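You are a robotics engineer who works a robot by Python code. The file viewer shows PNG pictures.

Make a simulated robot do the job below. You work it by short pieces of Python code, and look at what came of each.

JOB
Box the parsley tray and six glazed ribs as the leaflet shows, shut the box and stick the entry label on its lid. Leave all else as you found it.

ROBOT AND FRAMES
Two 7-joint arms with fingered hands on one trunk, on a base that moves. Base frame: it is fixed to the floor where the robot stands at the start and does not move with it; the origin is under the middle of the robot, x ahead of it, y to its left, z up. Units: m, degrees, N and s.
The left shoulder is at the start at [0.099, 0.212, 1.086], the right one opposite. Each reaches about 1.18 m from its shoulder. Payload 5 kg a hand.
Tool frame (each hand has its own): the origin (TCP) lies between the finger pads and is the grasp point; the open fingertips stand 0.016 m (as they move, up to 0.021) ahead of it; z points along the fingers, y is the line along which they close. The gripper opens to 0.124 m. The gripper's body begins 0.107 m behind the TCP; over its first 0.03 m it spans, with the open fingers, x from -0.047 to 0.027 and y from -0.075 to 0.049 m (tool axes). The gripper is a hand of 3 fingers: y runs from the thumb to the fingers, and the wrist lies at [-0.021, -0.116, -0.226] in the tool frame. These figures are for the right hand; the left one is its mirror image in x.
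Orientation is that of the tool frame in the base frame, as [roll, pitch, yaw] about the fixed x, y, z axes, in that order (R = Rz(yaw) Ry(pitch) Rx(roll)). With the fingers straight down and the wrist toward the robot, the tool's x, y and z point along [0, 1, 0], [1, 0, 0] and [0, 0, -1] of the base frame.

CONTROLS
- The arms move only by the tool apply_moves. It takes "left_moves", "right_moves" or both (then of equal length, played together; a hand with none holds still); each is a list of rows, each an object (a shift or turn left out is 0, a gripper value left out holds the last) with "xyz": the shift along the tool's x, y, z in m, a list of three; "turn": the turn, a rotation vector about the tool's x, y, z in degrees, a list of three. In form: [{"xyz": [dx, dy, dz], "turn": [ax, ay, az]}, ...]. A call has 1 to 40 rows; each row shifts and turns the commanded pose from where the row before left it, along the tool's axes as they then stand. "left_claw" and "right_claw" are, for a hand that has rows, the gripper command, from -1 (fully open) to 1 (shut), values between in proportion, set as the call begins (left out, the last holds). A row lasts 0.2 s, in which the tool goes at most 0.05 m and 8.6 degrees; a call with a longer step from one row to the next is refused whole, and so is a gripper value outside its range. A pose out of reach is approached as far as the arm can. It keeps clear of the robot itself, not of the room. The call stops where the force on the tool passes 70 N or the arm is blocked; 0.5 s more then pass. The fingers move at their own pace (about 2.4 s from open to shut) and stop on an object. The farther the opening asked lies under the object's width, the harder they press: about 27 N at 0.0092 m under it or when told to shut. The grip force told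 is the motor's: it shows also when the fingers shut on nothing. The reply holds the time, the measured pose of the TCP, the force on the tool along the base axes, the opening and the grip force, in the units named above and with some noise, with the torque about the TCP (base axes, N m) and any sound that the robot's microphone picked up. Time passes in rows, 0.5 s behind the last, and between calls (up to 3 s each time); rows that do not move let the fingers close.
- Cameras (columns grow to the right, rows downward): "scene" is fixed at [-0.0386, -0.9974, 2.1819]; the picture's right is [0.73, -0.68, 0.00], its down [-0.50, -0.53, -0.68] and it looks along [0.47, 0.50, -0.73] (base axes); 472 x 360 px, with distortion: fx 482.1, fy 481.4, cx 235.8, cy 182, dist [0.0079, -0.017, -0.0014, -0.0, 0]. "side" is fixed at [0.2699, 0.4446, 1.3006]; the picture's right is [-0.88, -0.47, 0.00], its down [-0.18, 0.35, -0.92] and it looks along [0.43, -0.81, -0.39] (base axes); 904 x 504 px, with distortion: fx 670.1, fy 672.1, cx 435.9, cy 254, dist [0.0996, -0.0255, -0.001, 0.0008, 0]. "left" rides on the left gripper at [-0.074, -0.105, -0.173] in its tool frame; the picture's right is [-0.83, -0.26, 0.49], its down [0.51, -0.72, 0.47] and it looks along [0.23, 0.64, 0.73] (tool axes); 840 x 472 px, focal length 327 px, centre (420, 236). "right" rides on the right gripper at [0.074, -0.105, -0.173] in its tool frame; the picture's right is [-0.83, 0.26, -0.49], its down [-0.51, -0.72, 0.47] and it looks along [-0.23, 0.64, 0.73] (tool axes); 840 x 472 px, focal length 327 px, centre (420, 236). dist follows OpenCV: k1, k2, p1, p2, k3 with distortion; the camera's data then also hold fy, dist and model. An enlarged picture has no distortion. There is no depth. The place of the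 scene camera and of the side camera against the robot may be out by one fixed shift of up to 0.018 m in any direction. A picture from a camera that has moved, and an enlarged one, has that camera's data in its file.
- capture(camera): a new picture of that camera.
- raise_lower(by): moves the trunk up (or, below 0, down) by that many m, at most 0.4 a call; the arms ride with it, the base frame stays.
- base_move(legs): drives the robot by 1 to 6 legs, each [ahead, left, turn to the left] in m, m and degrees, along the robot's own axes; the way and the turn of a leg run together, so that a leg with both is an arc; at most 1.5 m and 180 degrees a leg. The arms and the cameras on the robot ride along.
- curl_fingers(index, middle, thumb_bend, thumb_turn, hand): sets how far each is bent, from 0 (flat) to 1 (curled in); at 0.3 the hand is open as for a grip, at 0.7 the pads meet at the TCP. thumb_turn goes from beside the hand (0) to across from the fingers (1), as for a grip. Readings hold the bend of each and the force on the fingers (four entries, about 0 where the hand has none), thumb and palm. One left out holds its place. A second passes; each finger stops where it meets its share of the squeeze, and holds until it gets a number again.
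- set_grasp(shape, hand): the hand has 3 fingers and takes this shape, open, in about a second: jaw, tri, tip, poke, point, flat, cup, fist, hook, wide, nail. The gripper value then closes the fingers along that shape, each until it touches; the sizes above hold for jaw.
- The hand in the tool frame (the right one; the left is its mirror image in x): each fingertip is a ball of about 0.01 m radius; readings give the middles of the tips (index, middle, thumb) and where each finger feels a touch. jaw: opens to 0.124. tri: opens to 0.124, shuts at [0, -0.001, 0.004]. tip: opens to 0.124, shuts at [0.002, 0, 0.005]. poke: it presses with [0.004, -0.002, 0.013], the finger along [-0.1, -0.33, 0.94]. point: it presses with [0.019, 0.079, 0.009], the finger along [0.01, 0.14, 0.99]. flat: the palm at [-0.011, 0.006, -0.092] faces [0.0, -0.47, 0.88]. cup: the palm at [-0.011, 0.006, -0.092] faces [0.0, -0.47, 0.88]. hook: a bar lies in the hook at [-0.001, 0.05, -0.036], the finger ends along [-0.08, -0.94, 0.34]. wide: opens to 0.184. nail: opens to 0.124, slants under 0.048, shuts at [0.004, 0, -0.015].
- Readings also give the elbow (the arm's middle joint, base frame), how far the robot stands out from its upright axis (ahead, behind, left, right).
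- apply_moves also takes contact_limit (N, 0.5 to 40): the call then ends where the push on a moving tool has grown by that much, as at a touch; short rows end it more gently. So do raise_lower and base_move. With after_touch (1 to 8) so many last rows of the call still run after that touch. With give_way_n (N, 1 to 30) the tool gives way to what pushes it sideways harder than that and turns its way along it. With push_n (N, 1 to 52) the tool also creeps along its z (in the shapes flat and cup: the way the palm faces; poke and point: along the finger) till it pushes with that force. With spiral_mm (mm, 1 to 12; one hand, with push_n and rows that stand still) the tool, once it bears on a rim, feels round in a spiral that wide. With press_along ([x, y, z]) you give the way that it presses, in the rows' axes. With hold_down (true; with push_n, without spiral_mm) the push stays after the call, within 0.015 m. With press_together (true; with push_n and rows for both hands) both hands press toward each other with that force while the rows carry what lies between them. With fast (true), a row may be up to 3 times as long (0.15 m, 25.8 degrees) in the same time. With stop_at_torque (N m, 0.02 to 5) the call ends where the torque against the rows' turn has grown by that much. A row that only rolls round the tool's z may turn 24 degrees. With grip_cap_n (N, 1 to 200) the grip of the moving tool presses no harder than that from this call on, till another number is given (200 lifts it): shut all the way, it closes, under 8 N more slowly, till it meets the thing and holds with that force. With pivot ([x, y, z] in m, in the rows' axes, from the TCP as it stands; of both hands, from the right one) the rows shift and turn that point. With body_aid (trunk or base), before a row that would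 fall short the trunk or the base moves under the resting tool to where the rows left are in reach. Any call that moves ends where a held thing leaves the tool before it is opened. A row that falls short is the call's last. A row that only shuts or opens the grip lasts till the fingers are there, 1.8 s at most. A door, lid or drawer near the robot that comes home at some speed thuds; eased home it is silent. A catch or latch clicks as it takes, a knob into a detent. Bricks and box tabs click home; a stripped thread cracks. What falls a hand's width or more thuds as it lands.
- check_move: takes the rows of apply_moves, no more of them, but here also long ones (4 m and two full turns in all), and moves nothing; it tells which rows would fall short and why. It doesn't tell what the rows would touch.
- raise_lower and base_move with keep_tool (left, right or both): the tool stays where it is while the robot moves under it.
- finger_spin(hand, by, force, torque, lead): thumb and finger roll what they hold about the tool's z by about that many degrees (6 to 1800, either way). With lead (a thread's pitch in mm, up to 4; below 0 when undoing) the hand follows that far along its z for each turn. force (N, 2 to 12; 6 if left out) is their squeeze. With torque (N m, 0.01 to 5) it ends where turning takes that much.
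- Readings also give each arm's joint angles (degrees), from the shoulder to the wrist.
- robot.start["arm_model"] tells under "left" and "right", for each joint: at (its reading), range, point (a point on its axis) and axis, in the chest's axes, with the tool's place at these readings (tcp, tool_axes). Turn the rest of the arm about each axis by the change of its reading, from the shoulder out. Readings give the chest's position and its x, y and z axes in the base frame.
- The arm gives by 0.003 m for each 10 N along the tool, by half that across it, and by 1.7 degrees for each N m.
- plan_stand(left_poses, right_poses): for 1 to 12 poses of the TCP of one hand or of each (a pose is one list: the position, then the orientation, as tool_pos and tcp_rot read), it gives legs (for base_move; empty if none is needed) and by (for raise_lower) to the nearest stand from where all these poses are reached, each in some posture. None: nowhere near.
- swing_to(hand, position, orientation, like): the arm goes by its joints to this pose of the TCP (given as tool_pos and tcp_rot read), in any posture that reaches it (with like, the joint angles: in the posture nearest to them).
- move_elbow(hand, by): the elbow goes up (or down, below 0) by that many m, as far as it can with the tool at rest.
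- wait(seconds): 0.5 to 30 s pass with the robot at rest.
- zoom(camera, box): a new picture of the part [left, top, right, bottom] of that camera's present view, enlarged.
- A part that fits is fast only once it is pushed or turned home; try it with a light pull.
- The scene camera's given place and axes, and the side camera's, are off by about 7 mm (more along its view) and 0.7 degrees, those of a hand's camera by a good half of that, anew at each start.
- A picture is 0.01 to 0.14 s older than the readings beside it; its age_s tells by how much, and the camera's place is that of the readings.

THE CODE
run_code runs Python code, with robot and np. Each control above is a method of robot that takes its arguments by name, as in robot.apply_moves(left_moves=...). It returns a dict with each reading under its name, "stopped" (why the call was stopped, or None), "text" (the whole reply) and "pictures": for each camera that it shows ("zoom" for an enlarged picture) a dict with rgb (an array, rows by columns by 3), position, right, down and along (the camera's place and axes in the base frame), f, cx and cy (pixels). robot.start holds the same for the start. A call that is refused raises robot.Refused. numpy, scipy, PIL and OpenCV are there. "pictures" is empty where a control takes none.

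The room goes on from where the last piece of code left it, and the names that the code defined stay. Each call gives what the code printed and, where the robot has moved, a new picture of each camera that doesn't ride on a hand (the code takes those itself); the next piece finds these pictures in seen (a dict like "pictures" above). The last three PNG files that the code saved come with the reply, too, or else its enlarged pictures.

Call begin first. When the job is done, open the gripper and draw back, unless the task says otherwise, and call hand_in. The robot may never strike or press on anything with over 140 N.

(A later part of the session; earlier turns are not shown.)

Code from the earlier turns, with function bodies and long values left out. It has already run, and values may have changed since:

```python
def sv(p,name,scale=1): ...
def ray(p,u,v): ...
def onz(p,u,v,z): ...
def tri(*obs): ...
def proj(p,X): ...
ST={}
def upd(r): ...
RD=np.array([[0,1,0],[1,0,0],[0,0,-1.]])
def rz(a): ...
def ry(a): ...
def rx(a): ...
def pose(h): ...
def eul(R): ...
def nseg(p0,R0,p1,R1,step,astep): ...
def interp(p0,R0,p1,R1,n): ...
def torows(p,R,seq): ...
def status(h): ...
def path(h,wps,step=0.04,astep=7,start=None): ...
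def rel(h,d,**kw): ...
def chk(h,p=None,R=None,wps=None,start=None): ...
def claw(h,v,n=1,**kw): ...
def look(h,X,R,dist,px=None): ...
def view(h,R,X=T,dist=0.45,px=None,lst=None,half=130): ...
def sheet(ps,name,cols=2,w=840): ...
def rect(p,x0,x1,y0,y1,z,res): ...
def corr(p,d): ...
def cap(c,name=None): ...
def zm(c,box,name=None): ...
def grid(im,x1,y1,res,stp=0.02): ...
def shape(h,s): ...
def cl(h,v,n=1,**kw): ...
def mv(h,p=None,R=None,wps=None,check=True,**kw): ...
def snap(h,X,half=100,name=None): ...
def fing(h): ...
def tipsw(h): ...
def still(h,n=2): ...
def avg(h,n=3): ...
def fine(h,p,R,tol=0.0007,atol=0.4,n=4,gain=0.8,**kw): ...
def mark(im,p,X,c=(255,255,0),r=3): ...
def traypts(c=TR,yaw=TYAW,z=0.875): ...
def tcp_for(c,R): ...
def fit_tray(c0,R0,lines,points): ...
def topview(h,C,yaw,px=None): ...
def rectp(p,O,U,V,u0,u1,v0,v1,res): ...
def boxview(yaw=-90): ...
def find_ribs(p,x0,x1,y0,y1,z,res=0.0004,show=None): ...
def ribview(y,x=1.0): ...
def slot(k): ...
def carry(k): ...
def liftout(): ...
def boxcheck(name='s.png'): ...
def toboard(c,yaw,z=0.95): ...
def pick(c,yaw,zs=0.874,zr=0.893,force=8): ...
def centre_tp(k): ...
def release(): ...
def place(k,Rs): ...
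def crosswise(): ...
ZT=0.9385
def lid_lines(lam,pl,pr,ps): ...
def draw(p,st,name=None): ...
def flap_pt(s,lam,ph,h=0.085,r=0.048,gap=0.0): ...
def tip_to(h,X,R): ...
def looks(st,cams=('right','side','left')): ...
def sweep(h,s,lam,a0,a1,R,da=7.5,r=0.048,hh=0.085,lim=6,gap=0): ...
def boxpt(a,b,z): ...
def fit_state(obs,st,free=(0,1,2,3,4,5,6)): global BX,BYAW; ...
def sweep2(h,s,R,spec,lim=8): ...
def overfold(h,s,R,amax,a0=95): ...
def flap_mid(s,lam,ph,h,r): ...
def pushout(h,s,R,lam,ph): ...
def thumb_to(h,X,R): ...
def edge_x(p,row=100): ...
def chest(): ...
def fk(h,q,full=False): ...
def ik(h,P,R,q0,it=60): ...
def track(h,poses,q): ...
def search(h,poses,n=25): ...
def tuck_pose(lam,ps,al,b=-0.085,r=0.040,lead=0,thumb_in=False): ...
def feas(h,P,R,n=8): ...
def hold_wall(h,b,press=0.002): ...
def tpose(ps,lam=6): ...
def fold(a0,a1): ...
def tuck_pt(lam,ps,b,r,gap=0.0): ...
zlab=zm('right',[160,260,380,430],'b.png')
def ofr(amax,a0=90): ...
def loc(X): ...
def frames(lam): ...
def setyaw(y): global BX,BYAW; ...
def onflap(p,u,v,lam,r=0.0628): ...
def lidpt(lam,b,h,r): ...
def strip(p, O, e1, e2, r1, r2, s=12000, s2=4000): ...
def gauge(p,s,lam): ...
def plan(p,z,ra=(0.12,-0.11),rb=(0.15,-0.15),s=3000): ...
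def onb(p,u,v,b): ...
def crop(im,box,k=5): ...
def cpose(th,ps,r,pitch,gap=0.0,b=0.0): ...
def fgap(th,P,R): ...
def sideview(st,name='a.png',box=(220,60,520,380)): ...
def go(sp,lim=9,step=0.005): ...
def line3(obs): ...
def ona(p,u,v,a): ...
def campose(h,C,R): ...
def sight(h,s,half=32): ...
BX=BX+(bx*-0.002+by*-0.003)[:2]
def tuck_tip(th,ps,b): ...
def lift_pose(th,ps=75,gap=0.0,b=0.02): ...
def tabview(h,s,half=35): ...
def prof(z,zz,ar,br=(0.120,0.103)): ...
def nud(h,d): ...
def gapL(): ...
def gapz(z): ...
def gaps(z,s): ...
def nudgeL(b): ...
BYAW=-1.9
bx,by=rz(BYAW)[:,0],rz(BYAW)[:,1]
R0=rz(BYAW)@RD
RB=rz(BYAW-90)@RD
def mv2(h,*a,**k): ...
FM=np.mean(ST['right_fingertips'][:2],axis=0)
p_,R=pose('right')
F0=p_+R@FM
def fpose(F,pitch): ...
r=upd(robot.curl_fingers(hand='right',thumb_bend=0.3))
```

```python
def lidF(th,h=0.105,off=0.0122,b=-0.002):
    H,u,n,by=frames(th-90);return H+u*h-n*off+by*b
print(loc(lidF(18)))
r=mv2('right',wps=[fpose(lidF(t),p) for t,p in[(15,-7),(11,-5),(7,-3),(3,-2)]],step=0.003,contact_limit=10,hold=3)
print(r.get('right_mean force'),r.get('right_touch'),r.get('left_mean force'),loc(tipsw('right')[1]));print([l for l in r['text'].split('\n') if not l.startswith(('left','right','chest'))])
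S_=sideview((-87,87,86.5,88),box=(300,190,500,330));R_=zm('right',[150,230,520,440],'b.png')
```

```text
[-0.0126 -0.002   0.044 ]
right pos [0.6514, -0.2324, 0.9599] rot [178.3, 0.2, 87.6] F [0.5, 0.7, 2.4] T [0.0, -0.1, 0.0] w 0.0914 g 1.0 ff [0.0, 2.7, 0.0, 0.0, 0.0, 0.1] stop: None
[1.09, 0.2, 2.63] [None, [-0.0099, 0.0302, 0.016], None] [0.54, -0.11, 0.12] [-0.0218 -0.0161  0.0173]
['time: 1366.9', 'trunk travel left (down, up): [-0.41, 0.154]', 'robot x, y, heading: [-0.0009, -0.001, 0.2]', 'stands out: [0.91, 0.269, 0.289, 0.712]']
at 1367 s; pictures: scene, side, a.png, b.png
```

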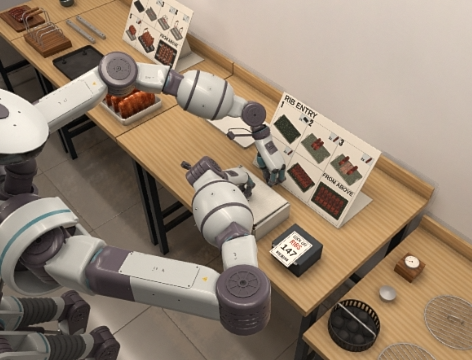

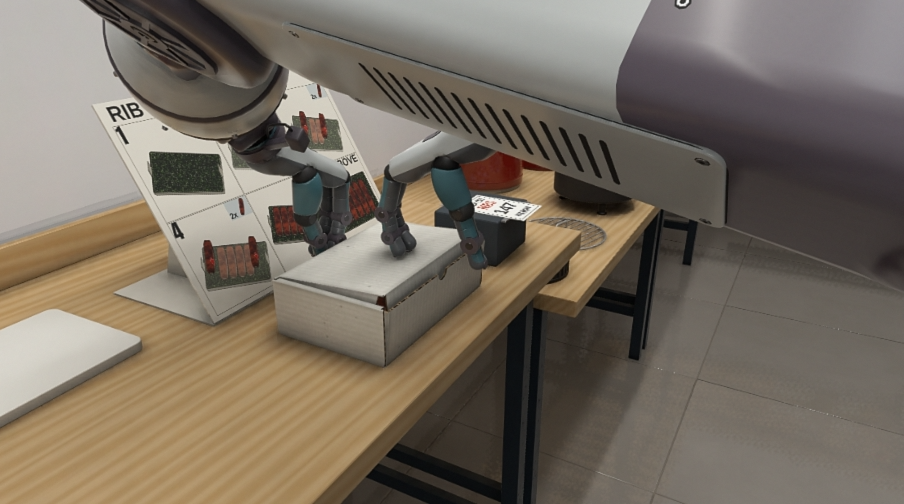

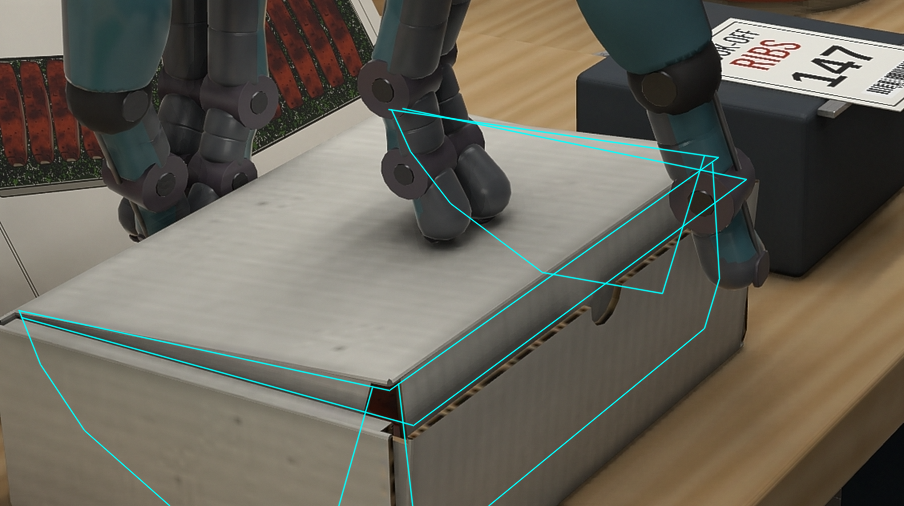

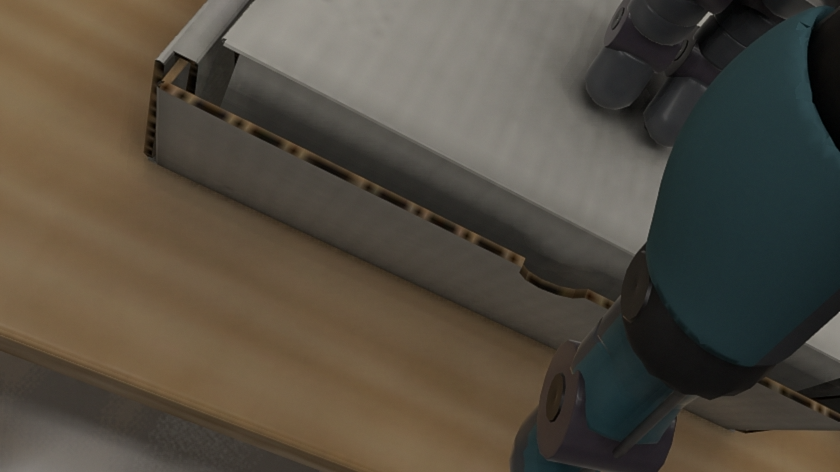

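```python
def snd(r):return [l for l in r['text'].split('\n') if not l.startswith(('left','right','chest','trunk','robot x','stands','time'))]
r=rel('right',[0,0,-0.016],step=0.002,contact_limit=9,hold=0);print(snd(r))
r=still('right',3);print(r.get('right_mean force'),r.get('right_touch'),r.get('left_mean force'),loc(tipsw('right')[1]),snd(r))
S_=zm('side',(260,200,500,370),'a.png');R_=zm('right',[150,200,520,420],'b.png')
```

```text
right pos [0.651, -0.2316, 0.9481] rot [177.9, 0.2, 87.4] F [-0.5, -2.6, 8.3] T [0.08, -0.27, -0.07] w 0.0907 g 3.9 ff [6.9, 1.3, 0.0, 0.0, 0.1, 0.0] stop: None
[]
[-0.64, -2.05, 7.76] [[0.013, 0.0351, 0.0173], [-0.0101, 0.0292, 0.016], None] [0.59, 0.14, 0.11] [-0.024  -0.0156  0.0058] []
at 1370 s; pictures: scene, side, a.png, b.png
```

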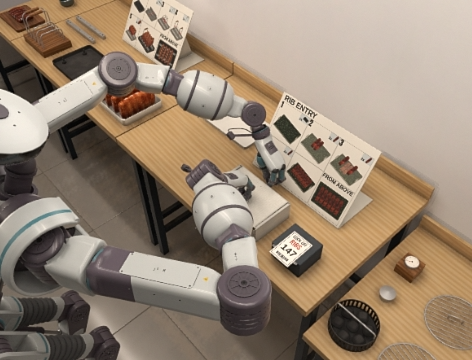

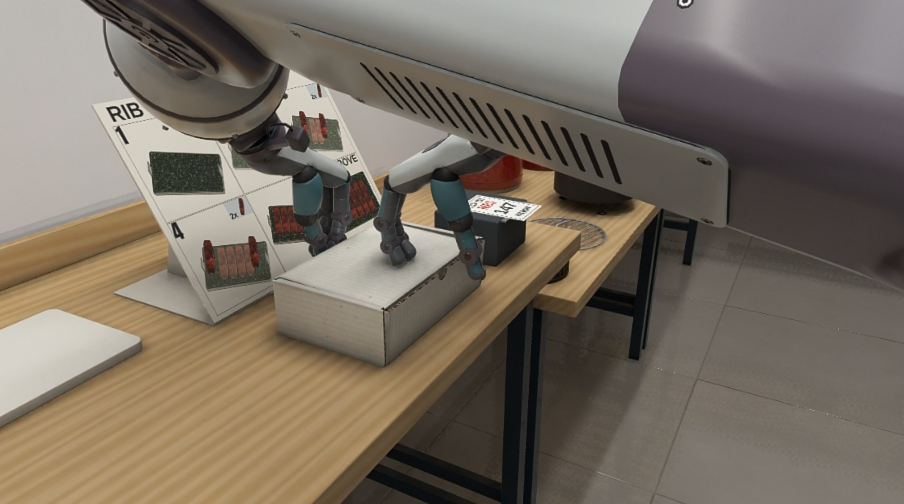

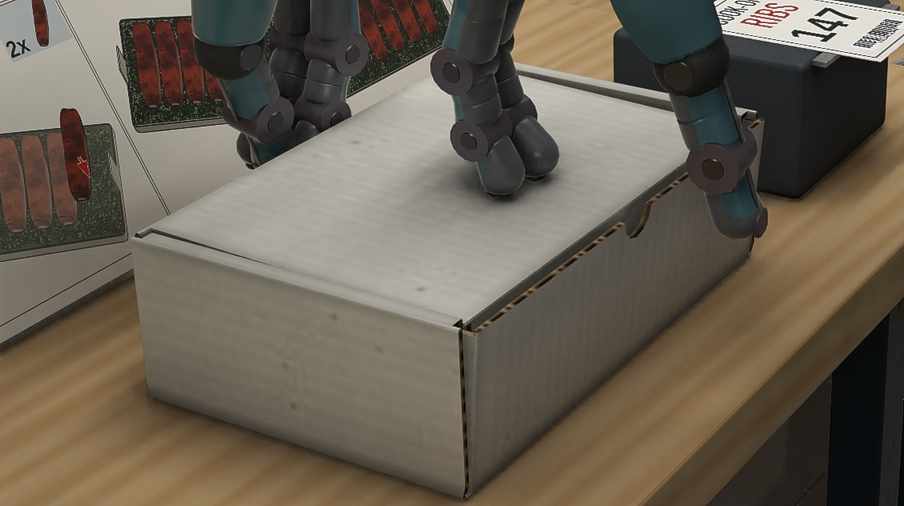

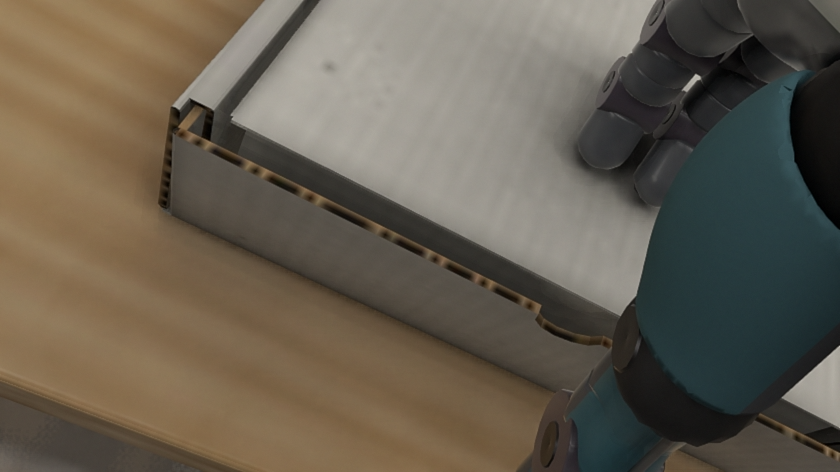

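```python
r=rel('right',[0,0,0.04],step=0.003,hold=2);print(snd(r))
r=upd(robot.wait(seconds=2))
S_=zm('side',(260,200,500,370),'a.png');R_=zm('right',[170,230,540,450],'b.png');print(r.get('left_mean force'))
```

```text
right pos [0.6517, -0.2318, 0.9834] rot [178.5, 0.2, 87.6] F [-1.0, -0.6, 0.8] T [-0.01, -0.01, -0.05] w 0.0918 g 0.0 ff [0.0, 0.0, 0.0, 0.0, 0.1, 0.1] stop: None
[]
[0.31, 0.07, -0.09]
at 1375 s; pictures: scene, side, a.png, b.png
```

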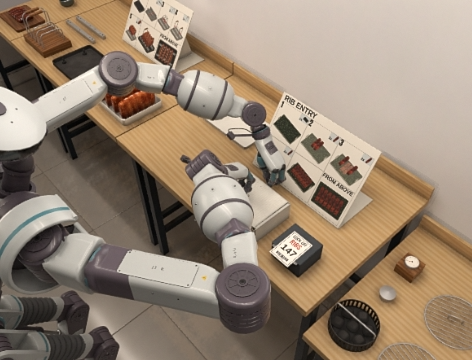

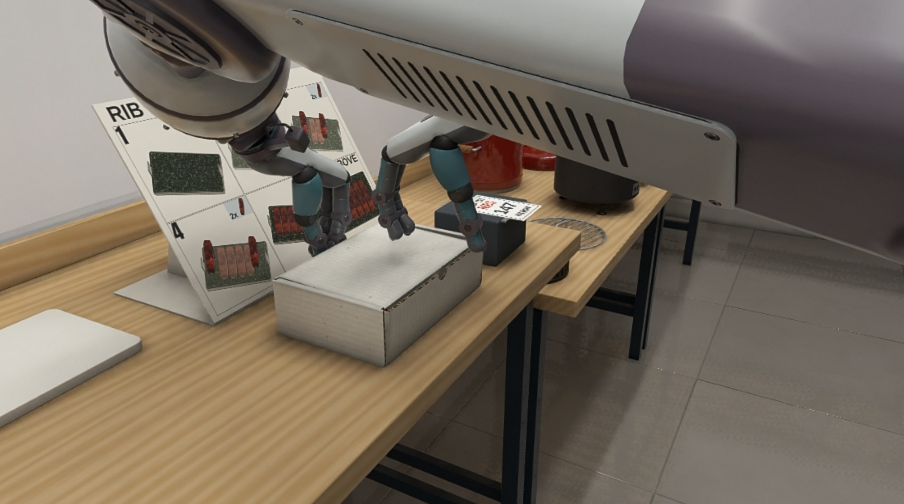

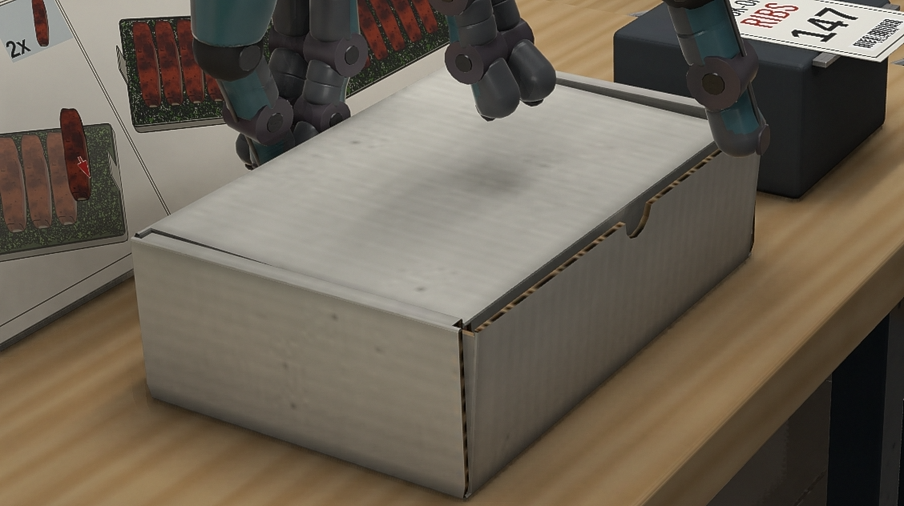

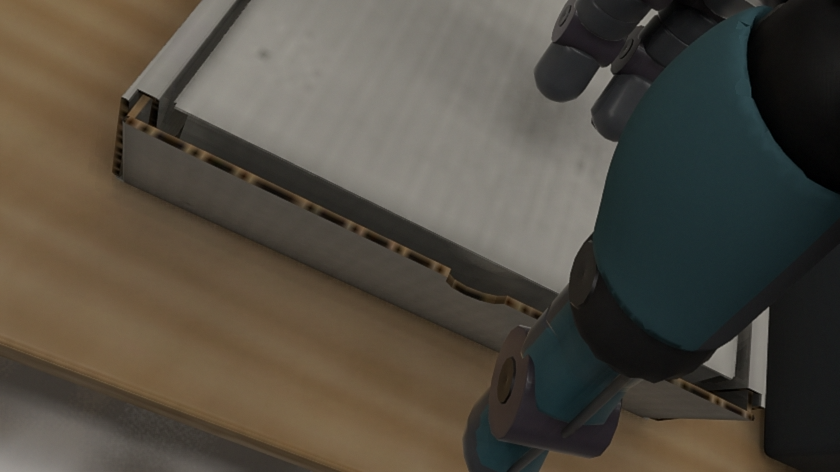

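```python
RQ=rz(BYAW)@ry(-25)@RD
mv('right',thumb_to('right',boxpt(-0.108,-0.022,ZT+0.02),RQ),RQ,step=0.015,quiet=True)
r=mv('right',thumb_to('right',boxpt(-0.100,-0.022,ZT-0.013),RQ),RQ,step=0.008,contact_limit=3,hold=2);print(loc(tipsw('right')[2]),loc(tipsw('right')[0]))
Z0=zm('side',(365,285,405,325));Zb0=zm('side',(260,262,300,302))
for i in range(14):
    r=nud('right',bx*0.0016);F=r['right_mean force']
    print(i,loc(tipsw('right')[2]),F,r.get('left_mean force'),ST['right_fingertips'][2],snd(r))
    if F[0]<-6:break
Z1=zm('side',(365,285,405,325));Zb1=zm('side',(260,262,300,302))
sheet([Z0,Z1,Zb0,Zb1],'c.png',w=600);R_=zm('right',[100,150,520,450],'b.png')
```

```text
right pos [0.6705, -0.25, 0.9545] rot [154.7, 0.0, 88.0] F [-0.6, 0.0, -0.3] T [-0.01, 0.01, -0.01] w 0.0919 g 0.1 ff [0.0, 0.0, 0.0, 0.1, 0.0, 0.0] stop: None
[-0.0993 -0.0234 -0.0164] [-0.0014 -0.0071  0.025 ]
0 [-0.0995 -0.0214 -0.0155] [0.48, 0.17, 0.13] [0.25, -0.24, 0.54] [-0.0068, -0.0719, 0.0018] []
1 [-0.0971 -0.0215 -0.0155] [-0.1, -0.1, -0.04] [0.19, -0.11, 0.56] [-0.0068, -0.0719, 0.0018] []
2 [-0.0947 -0.021  -0.0144] [-0.09, 0.13, 0.03] [0.21, -0.38, -0.27] [-0.0068, -0.0719, 0.0018] []
3 [-0.0941 -0.0223 -0.015 ] [0.26, 0.06, 0.12] [0.61, -0.01, 0.29] [-0.0068, -0.0719, 0.0018] []
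4 [-0.0918 -0.0218 -0.0143] [-0.18, -0.32, -0.43] [0.82, -0.86, 0.18] [-0.0068, -0.0719, 0.0018] []
5 [-0.0905 -0.0216 -0.0148] [-0.32, -0.2, -0.02] [0.63, -0.03, 0.26] [-0.0067, -0.071, 0.0022] []
6 [-0.0897 -0.0219 -0.0142] [-3.1, -0.07, -1.02] [1.46, 0.0, 0.25] [-0.0067, -0.071, 0.0022] []
7 [-0.0901 -0.0224 -0.014 ] [-3.44, 0.12, -0.7] [1.66, 0.04, -0.03] [-0.0081, -0.0713, 0.0002] []
8 [-0.088  -0.0228 -0.0128] [-3.89, 0.13, -0.9] [2.25, 0.02, 0.1] [-0.0091, -0.0729, 0.0005] []
9 [-0.0878 -0.0226 -0.0137] [-3.91, 0.98, -0.4] [2.33, -0.02, 0.26] [-0.0089, -0.0731, -0.0003] []
10 [-0.0859 -0.0214 -0.0143] [-4.03, 0.74, -0.58] [2.84, 0.01, 0.63] [-0.0096, -0.0746, 0.0004] []
11 [-0.0877 -0.0231 -0.0133] [-4.71, 1.48, -0.68] [2.79, -0.01, 0.08] [-0.0093, -0.0759, -0.0014] []
12 [-0.0852 -0.0239 -0.0145] [-4.58, 1.1, 0.66] [2.95, -0.35, 0.34] [-0.0109, -0.0771, -0.0009] []
13 [-0.0849 -0.0246 -0.0144] [-4.83, 1.59, -0.46] [3.77, -0.02, 0.63] [-0.0109, -0.0771, -0.0009] []
at 1389 s; pictures: scene, side, c.png, b.png
```

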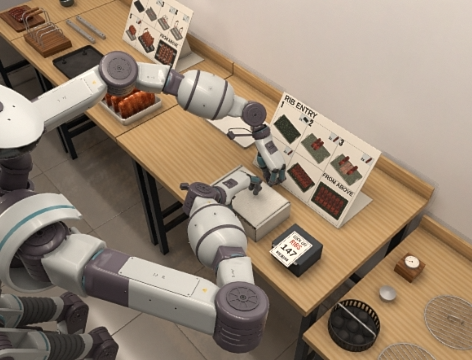

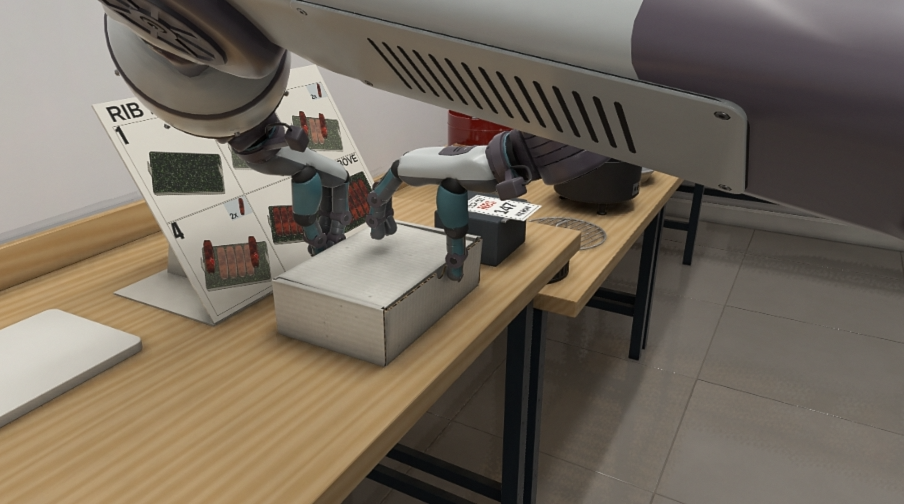

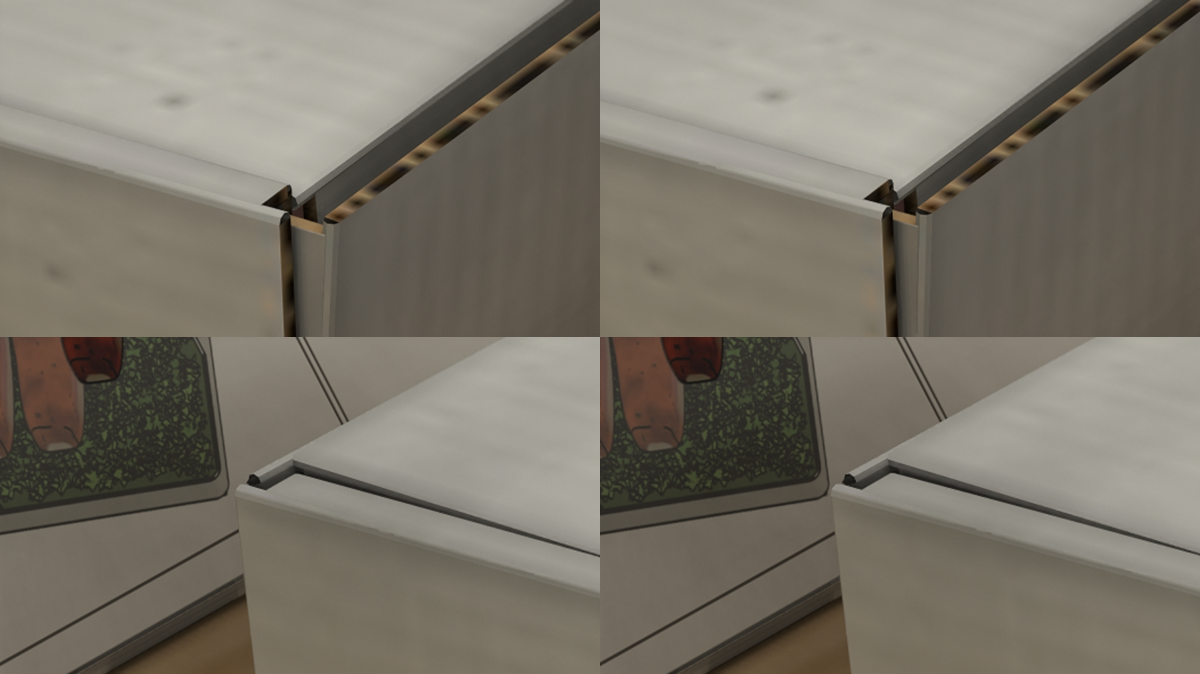

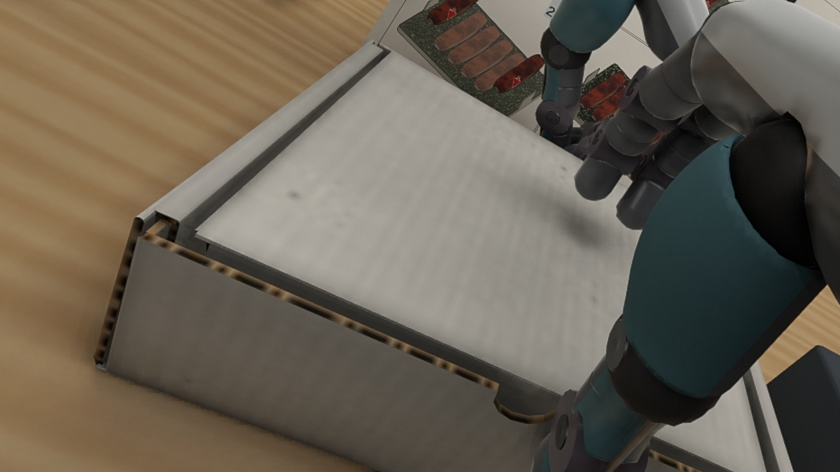

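```python
for i in range(8):
    r=nud('right',bx*0.0016);F=r['right_mean force']
    print(i,loc(tipsw('right')[2]),F,r.get('left_mean force'),ST['right_fingertips'][2],ST['left_fingertips'][0],snd(r))
    if F[0]<-8.5:break
Z2=zm('side',(365,285,405,325));Zb2=zm('side',(260,262,300,302))
sheet([Z1,Z2,Zb1,Zb2],'c.png',w=600);R_=zm('right',[100,150,520,450],'b.png')
```

```text
0 [-0.0829 -0.0235 -0.0145] [-5.73, 0.8, 0.31] [3.3, 0.06, 0.01] [-0.0109, -0.0771, -0.0009] [-0.0109, 0.0084, 0.004] []
1 [-0.0831 -0.0252 -0.0136] [-5.62, 0.93, 0.77] [3.67, -0.07, 0.29] [-0.0109, -0.0771, -0.0009] [-0.0109, 0.0084, 0.004] []
2 [-0.0797 -0.0241 -0.014 ] [-6.34, 0.4, 0.23] [4.23, -0.3, 0.59] [-0.0099, -0.0763, -0.0008] [-0.0109, 0.0084, 0.004] []
3 [-0.0809 -0.0251 -0.0152] [-5.6, -0.17, 0.47] [4.62, 0.08, 0.16] [-0.0097, -0.0791, -0.0017] [-0.0109, 0.0084, 0.004] []
4 [-0.0799 -0.0235 -0.0152] [-6.12, -0.98, -0.03] [4.75, -0.18, 0.53] [-0.0086, -0.0795, -0.0011] [-0.0109, 0.0084, 0.004] []
5 [-0.079  -0.0235 -0.0141] [-6.94, -0.75, 0.0] [4.88, 0.17, 0.58] [-0.0091, -0.0806, -0.0024] [-0.0109, 0.0084, 0.004] []
6 [-0.0771 -0.022  -0.015 ] [-8.75, -0.65, 0.22] [6.62, -0.22, 0.5] [-0.0084, -0.0805, -0.0018] [-0.0109, 0.0084, 0.004] []
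at 1396 s; pictures: scene, side, c.png, b.png
```

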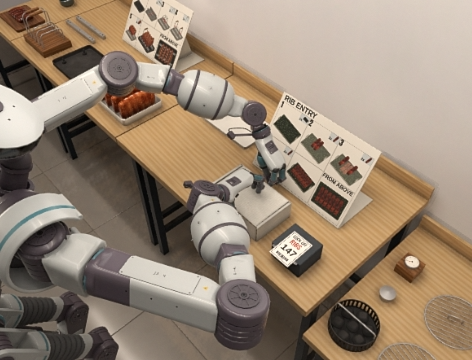

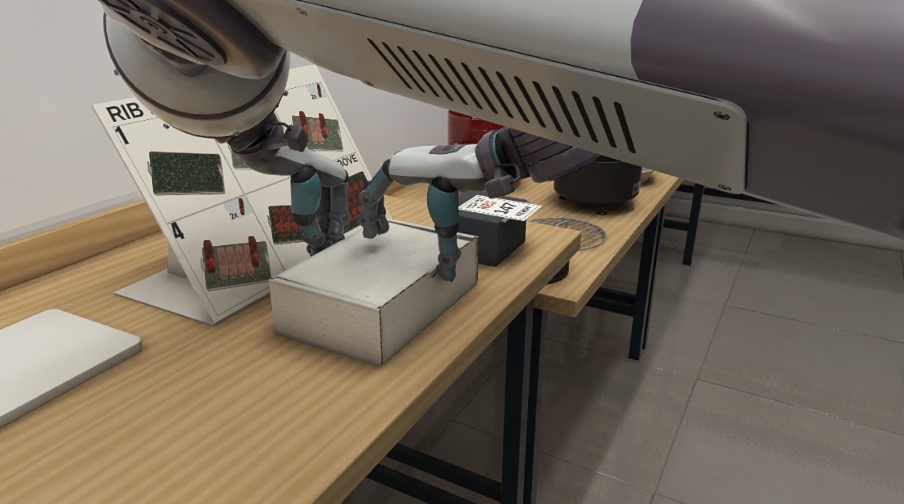

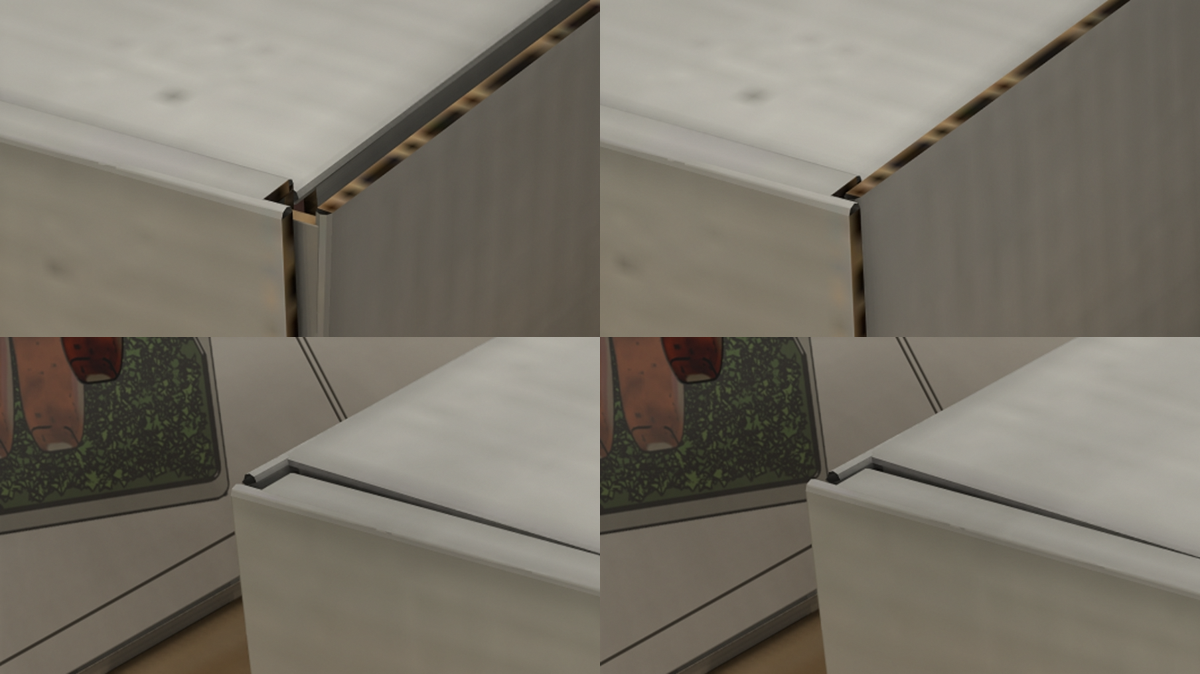

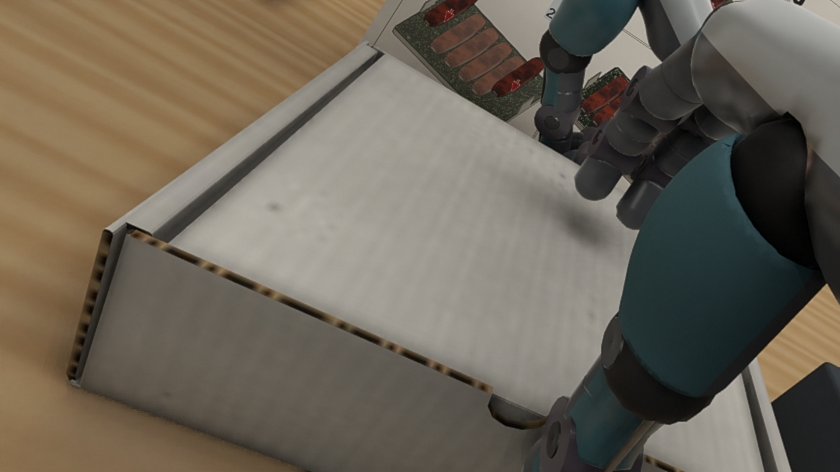

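```python
r=mv2('right',pose('right')[0]-bx*0.033,None,step=0.003,hold=1);print(snd(r))
r=mv2('left',pose('left')[0]+bx*0.014,None,step=0.004,hold=1,quiet=True)
mv2('right',pose('right')[0]+[-0.02,0,0.09],None,step=0.02,quiet=True)
mv2('left',pose('left')[0]+[0,0,0.10],None,step=0.02,quiet=True)
mv2('right',[0.56,-0.45,1.08],R0,step=0.03,quiet=True)
pv,Rv=topview('left',[0.705,-0.235,1.36],-90)
mv2('left',pv,Rv,step=0.03,hold=2)
Z3=zm('side',(365,285,405,325));Zb3=zm('side',(260,262,300,302))
sheet([Z2,Z3,Zb2,Zb3],'c.png',w=600)
TV2=snap('left',[0.705,-0.24,0.93],135);sv(plan(TV2,ZT),'b.png');S_=zm('side',(250,180,560,380),'a.png')
```

```text
right pos [0.6722, -0.2498, 0.9556] rot [154.9, 0.0, 88.0] F [0.1, 0.0, 0.6] T [-0.02, 0.0, 0.0] w 0.0839 g 0.0 ff [0.0, 0.0, 0.0, 0.1, 0.1, 0.0] stop: None
[]
left pos [0.82, -0.2631, 1.1813] rot [-155.8, -13.5, -3.0] F [-0.3, 0.5, 0.5] T [0.01, -0.02, 0.01] w 0.0 g 27.1 ff [0.0, 0.0, 0.0, 0.0, 0.1, 0.0] stop: None
at 1407 s; pictures: scene, side, c.png, b.png, a.png
```

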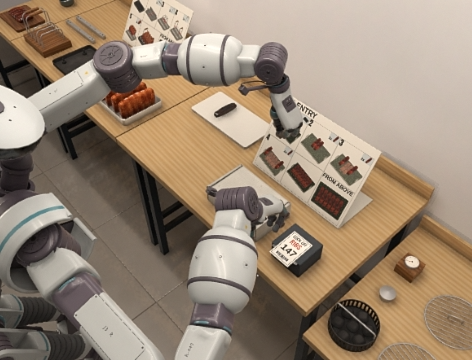

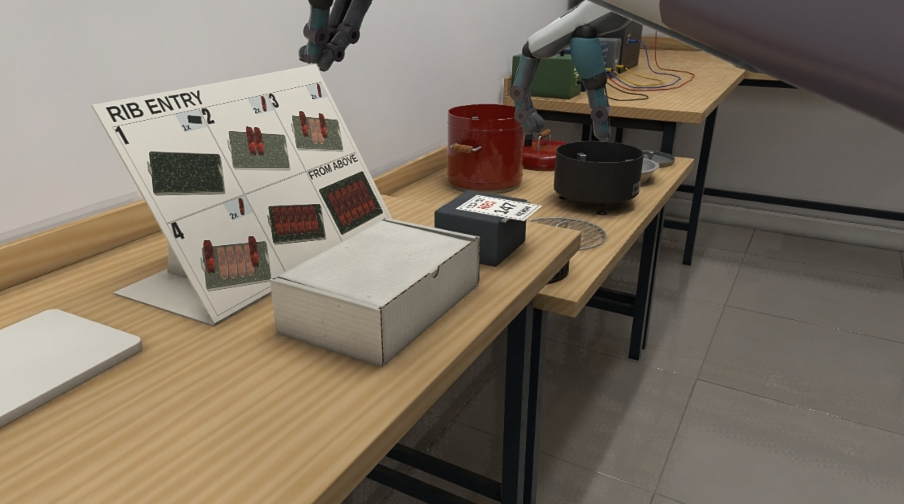

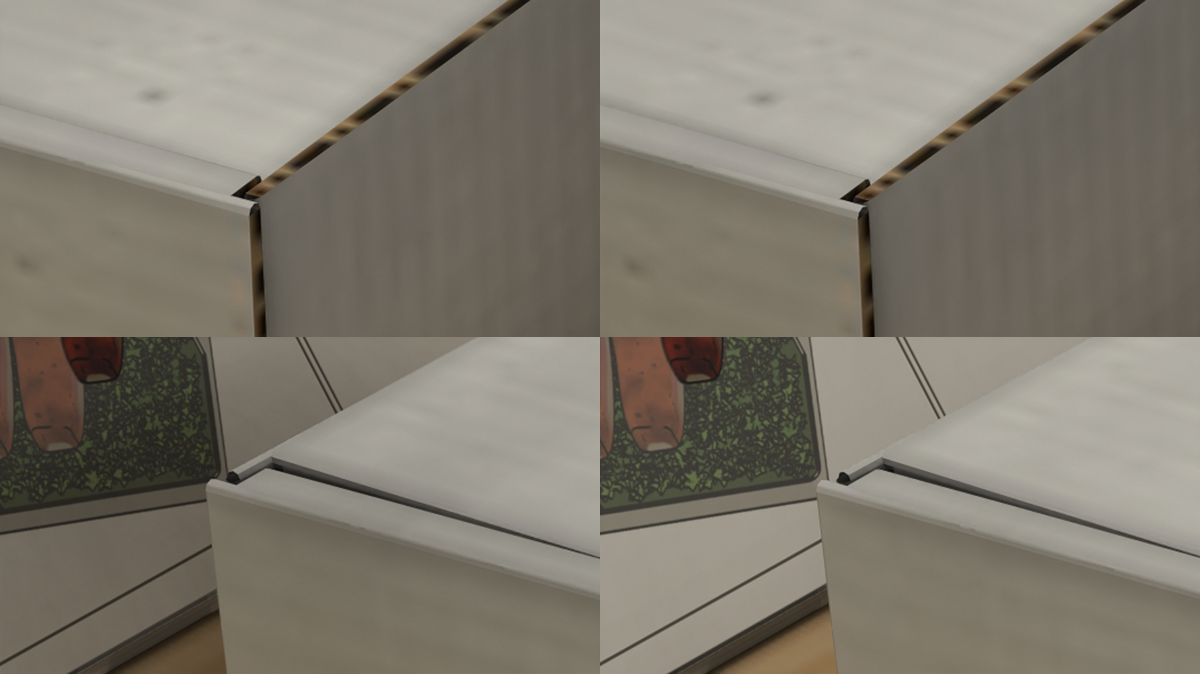

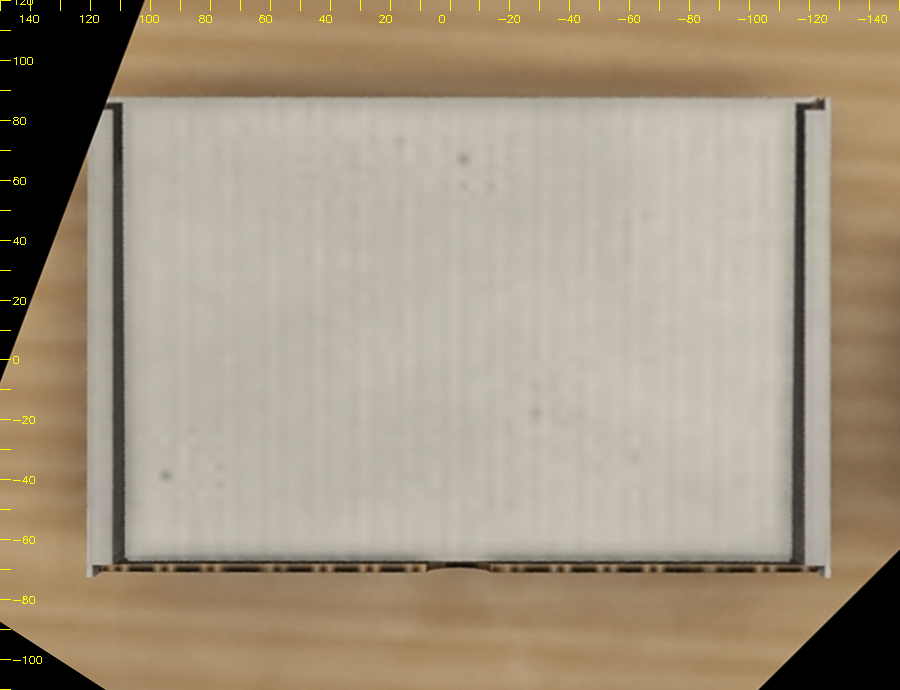

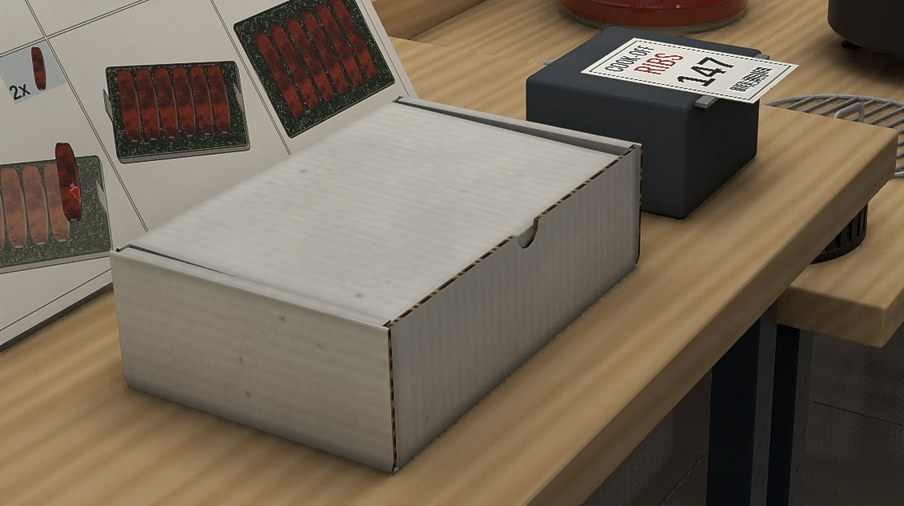

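```python
BX=BX+(bx*0.0085+by*-0.0028)[:2]   # now the middle of the shut box
mv('left',[0.72,0.0,1.15],RB,step=0.03,quiet=True)
shape('right','jaw');cl('right',1,4)
P,R=campose('right',[0.44,-0.47,1.16],rz(0)@RD)
mv('right',P,R,step=0.03,hold=2)
A_=snap('right',[0.655,-0.486,0.937],75,'a.png');B_=zm('side',(425,180,550,270),'b.png')
```

```text
right pos [0.545, -0.5417, 0.9863] rot [-179.9, -0.1, 89.8] F [0.2, 0.5, 0.1] T [0.0, 0.0, 0.03] w 0.0244 g 0.0 ff [0.1, 0.1, 0.0, 0.0, 0.0, 0.0] stop: None
at 1420 s; pictures: scene, side, a.png, b.png
```

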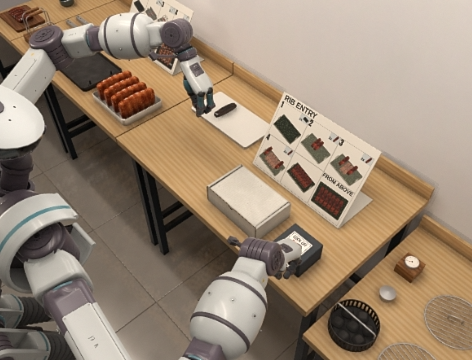

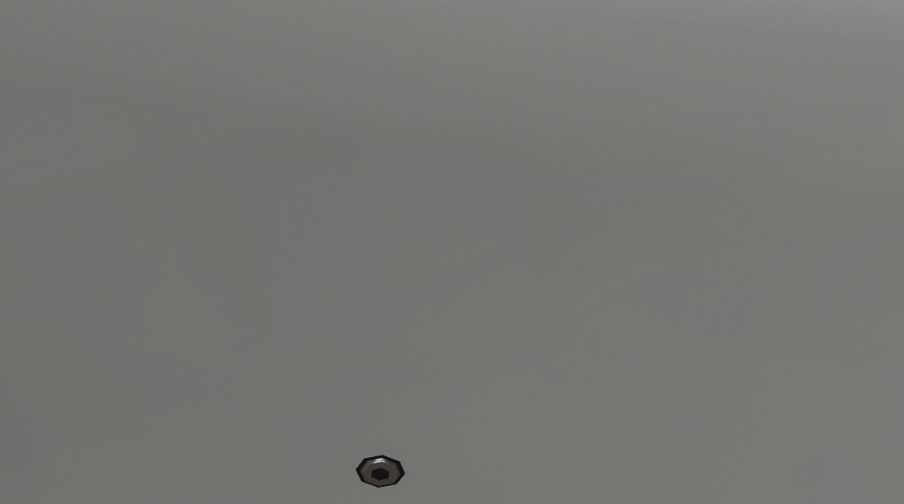

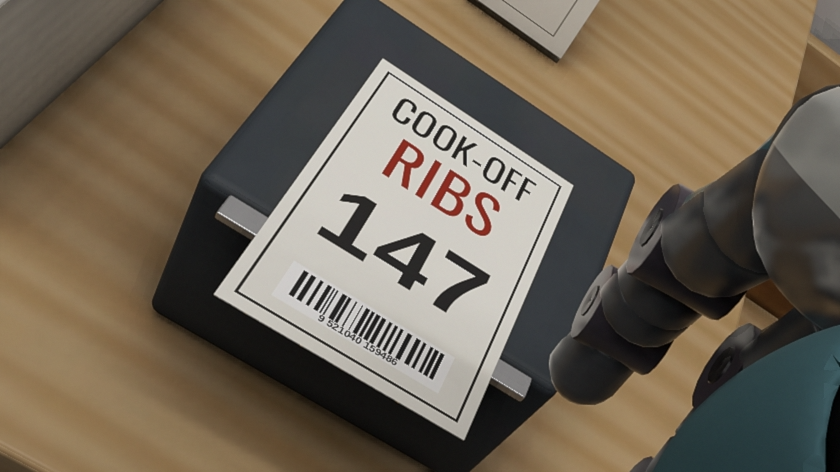

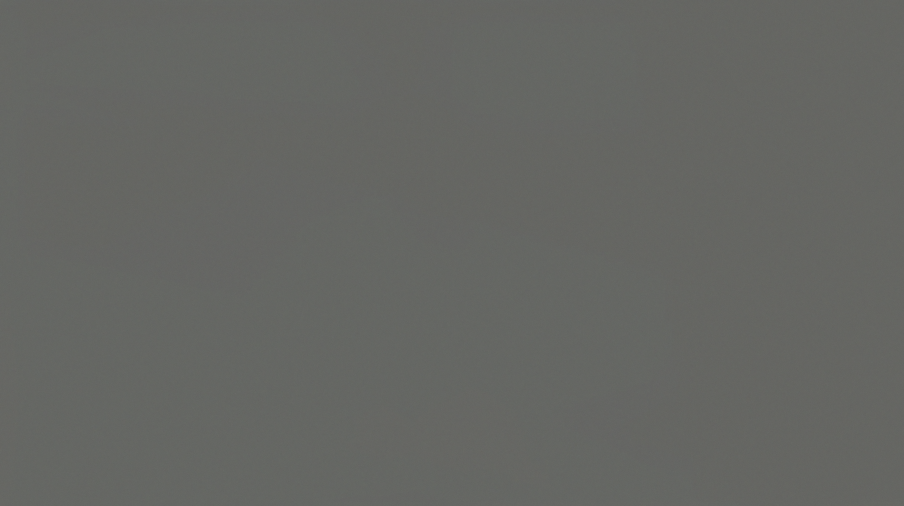

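```python
print(ST['left_elbow'],ST['left_force'])
mv('left',[0.78,-0.10,1.15],RB,step=0.03,quiet=True)
r=upd(robot.move_elbow(hand='left',by=0.15));print(ST['left_elbow'])
LC={}
for n,o in dict(fl=((A_,215,295),(zlab,301,58),(S_,752,103)),bl=((A_,383,59),(zlab,558,168),(S_,581,70)),br=((A_,573,184),(zlab,478,345),(S_,636,38)),fr=((A_,465,440),(zlab,177,235),(S_,799,66)),
  barL=((A_,216,212),(zlab,374,61)),barR=((A_,522,396),(zlab,226,294))).items():
    X,e=tri(*o);LC[n]=X;print(n,X,e, tri(*o[:2])[0])
print('disp',onz(A_,202,178,0.936),onz(A_,634,178,0.936),onz(A_,153,305,0.865))
```

```text
[0.4785, 0.4578, 1.2906] [0.2, 0.1, 0.3]
[0.4917, 0.3149, 1.442]
fl [ 0.6    -0.4461  0.9374] [0.0005 0.0007 0.0006] [ 0.6005 -0.4457  0.9363]
bl [ 0.7131 -0.4481  0.9387] [0.001  0.0011 0.0008] [ 0.7145 -0.4474  0.9366]
br [ 0.7116 -0.5236  0.9384] [0.0013 0.0012 0.0016] [ 0.713  -0.5234  0.9375]
fr [ 0.5986 -0.5219  0.9374] [0.0005 0.0007 0.0011] [ 0.5993 -0.5218  0.937 ]
barL [ 0.6252 -0.4339  0.9346] [0.0006 0.0006] [ 0.6252 -0.4339  0.9346]
barR [ 0.6238 -0.5337  0.935 ] [0.0006 0.0006] [ 0.6238 -0.5337  0.935 ]
disp [ 0.6322 -0.4253  0.936 ] [ 0.7366 -0.5436  0.936 ] [ 0.6337 -0.4254  0.865 ]
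at 1425 s; pictures: scene, side
```

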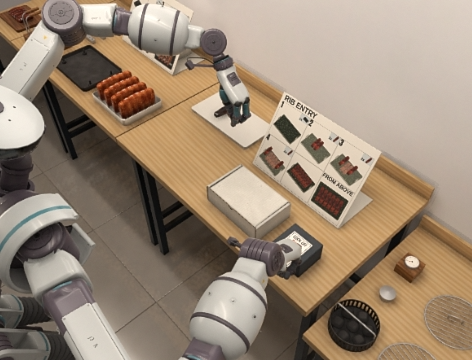

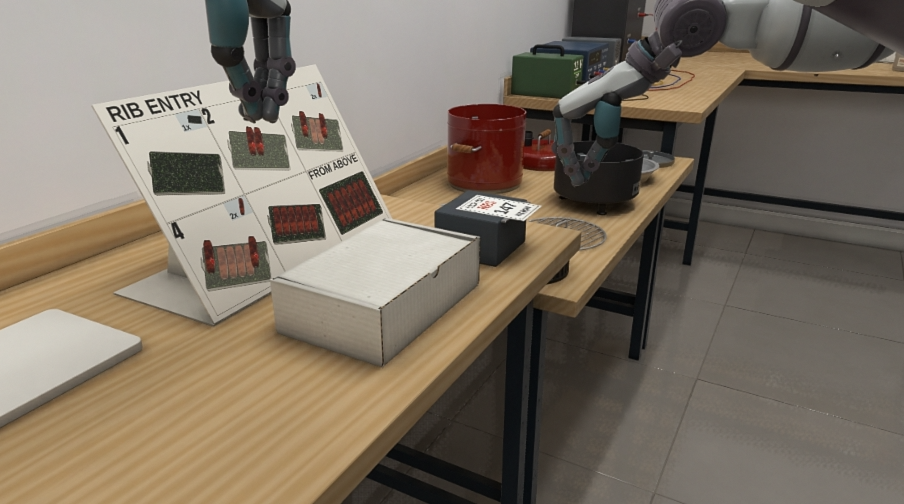

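```python
LE=(LC['fl']+LC['fr'])/2;LE[2]=0.9368;print(LE)
def RLb(pitch,yaw=-1.0):return rz(yaw)@ry(-90+pitch)@RD
RG=RLb(6);PG=LE+rz(-1)[:,0]*0.0070+[0,0.003,0.0]
w=[([0.50,-0.50,1.0],RLb(50)),(PG+[-0.06,0,0.01],RG)]
c=robot.check_move(right_moves=path('right',w+[(PG,RG),(PG+[0.0,0,0.08],RLb(25)),(boxpt(-0.04,0,ZT+0.06),RLb(28,BYAW))],0.1,20));print(c['text'][:500])
mv('right',wps=w,step=0.02,astep=5,claw=0.4,hold=2)
fine('right',PG+[-0.03,0,0],RG,tol=0.0008,n=3)
print(ST['right_joint angles'],ST['right_elbow']);fing('right');print(tipsw('right'))
B_=zm('side',(430,150,680,300),'b.png');R_=cap('right','a.png')
```

```text
[ 0.5993 -0.484   0.9368]
every row is in reach
right fingertips at the last pose, as now bent (base frame): [[0.681, -0.231, 1.0], [0.682, -0.256, 1.001], [0.675, -0.244, 0.999]]
right pos [0.5449, -0.4831, 0.9458] rot [96.0, -0.2, 88.7] F [0.0, -1.2, -0.1] T [0.01, 0.0, -0.01] w 0.0355 g 0.0 ff [0.1, 0.1, 0.0, 0.0, 0.0, 0.0] stop: None
fine err mm [-1.9664 -1.2695  1.4   ] deg 0.30 F [-0.4, -0.4, 0.9]
[111.2, 85.5, -140.4, 116.8, -85.7, -90.8, 149.9] [0.1312, -0.6868, 1.1901]
jaw 0.0355 [[0.0081, 0.0277, 0.0056], [-0.0152, 0.0285, 0.0047], [-0.0006, -0.0285, 0.0038]] [0.58, 0.58, 0.58, 1.0] [0.0, 0.0, 0.1, 0.1, 0.0, 0.0]
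[[ 0.5828 -0.4744  0.9652]
 [ 0.5816 -0.4977  0.9661]
 [ 0.5752 -0.4831  0.9095]]
at 1436 s; pictures: scene, side, b.png, a.png
```

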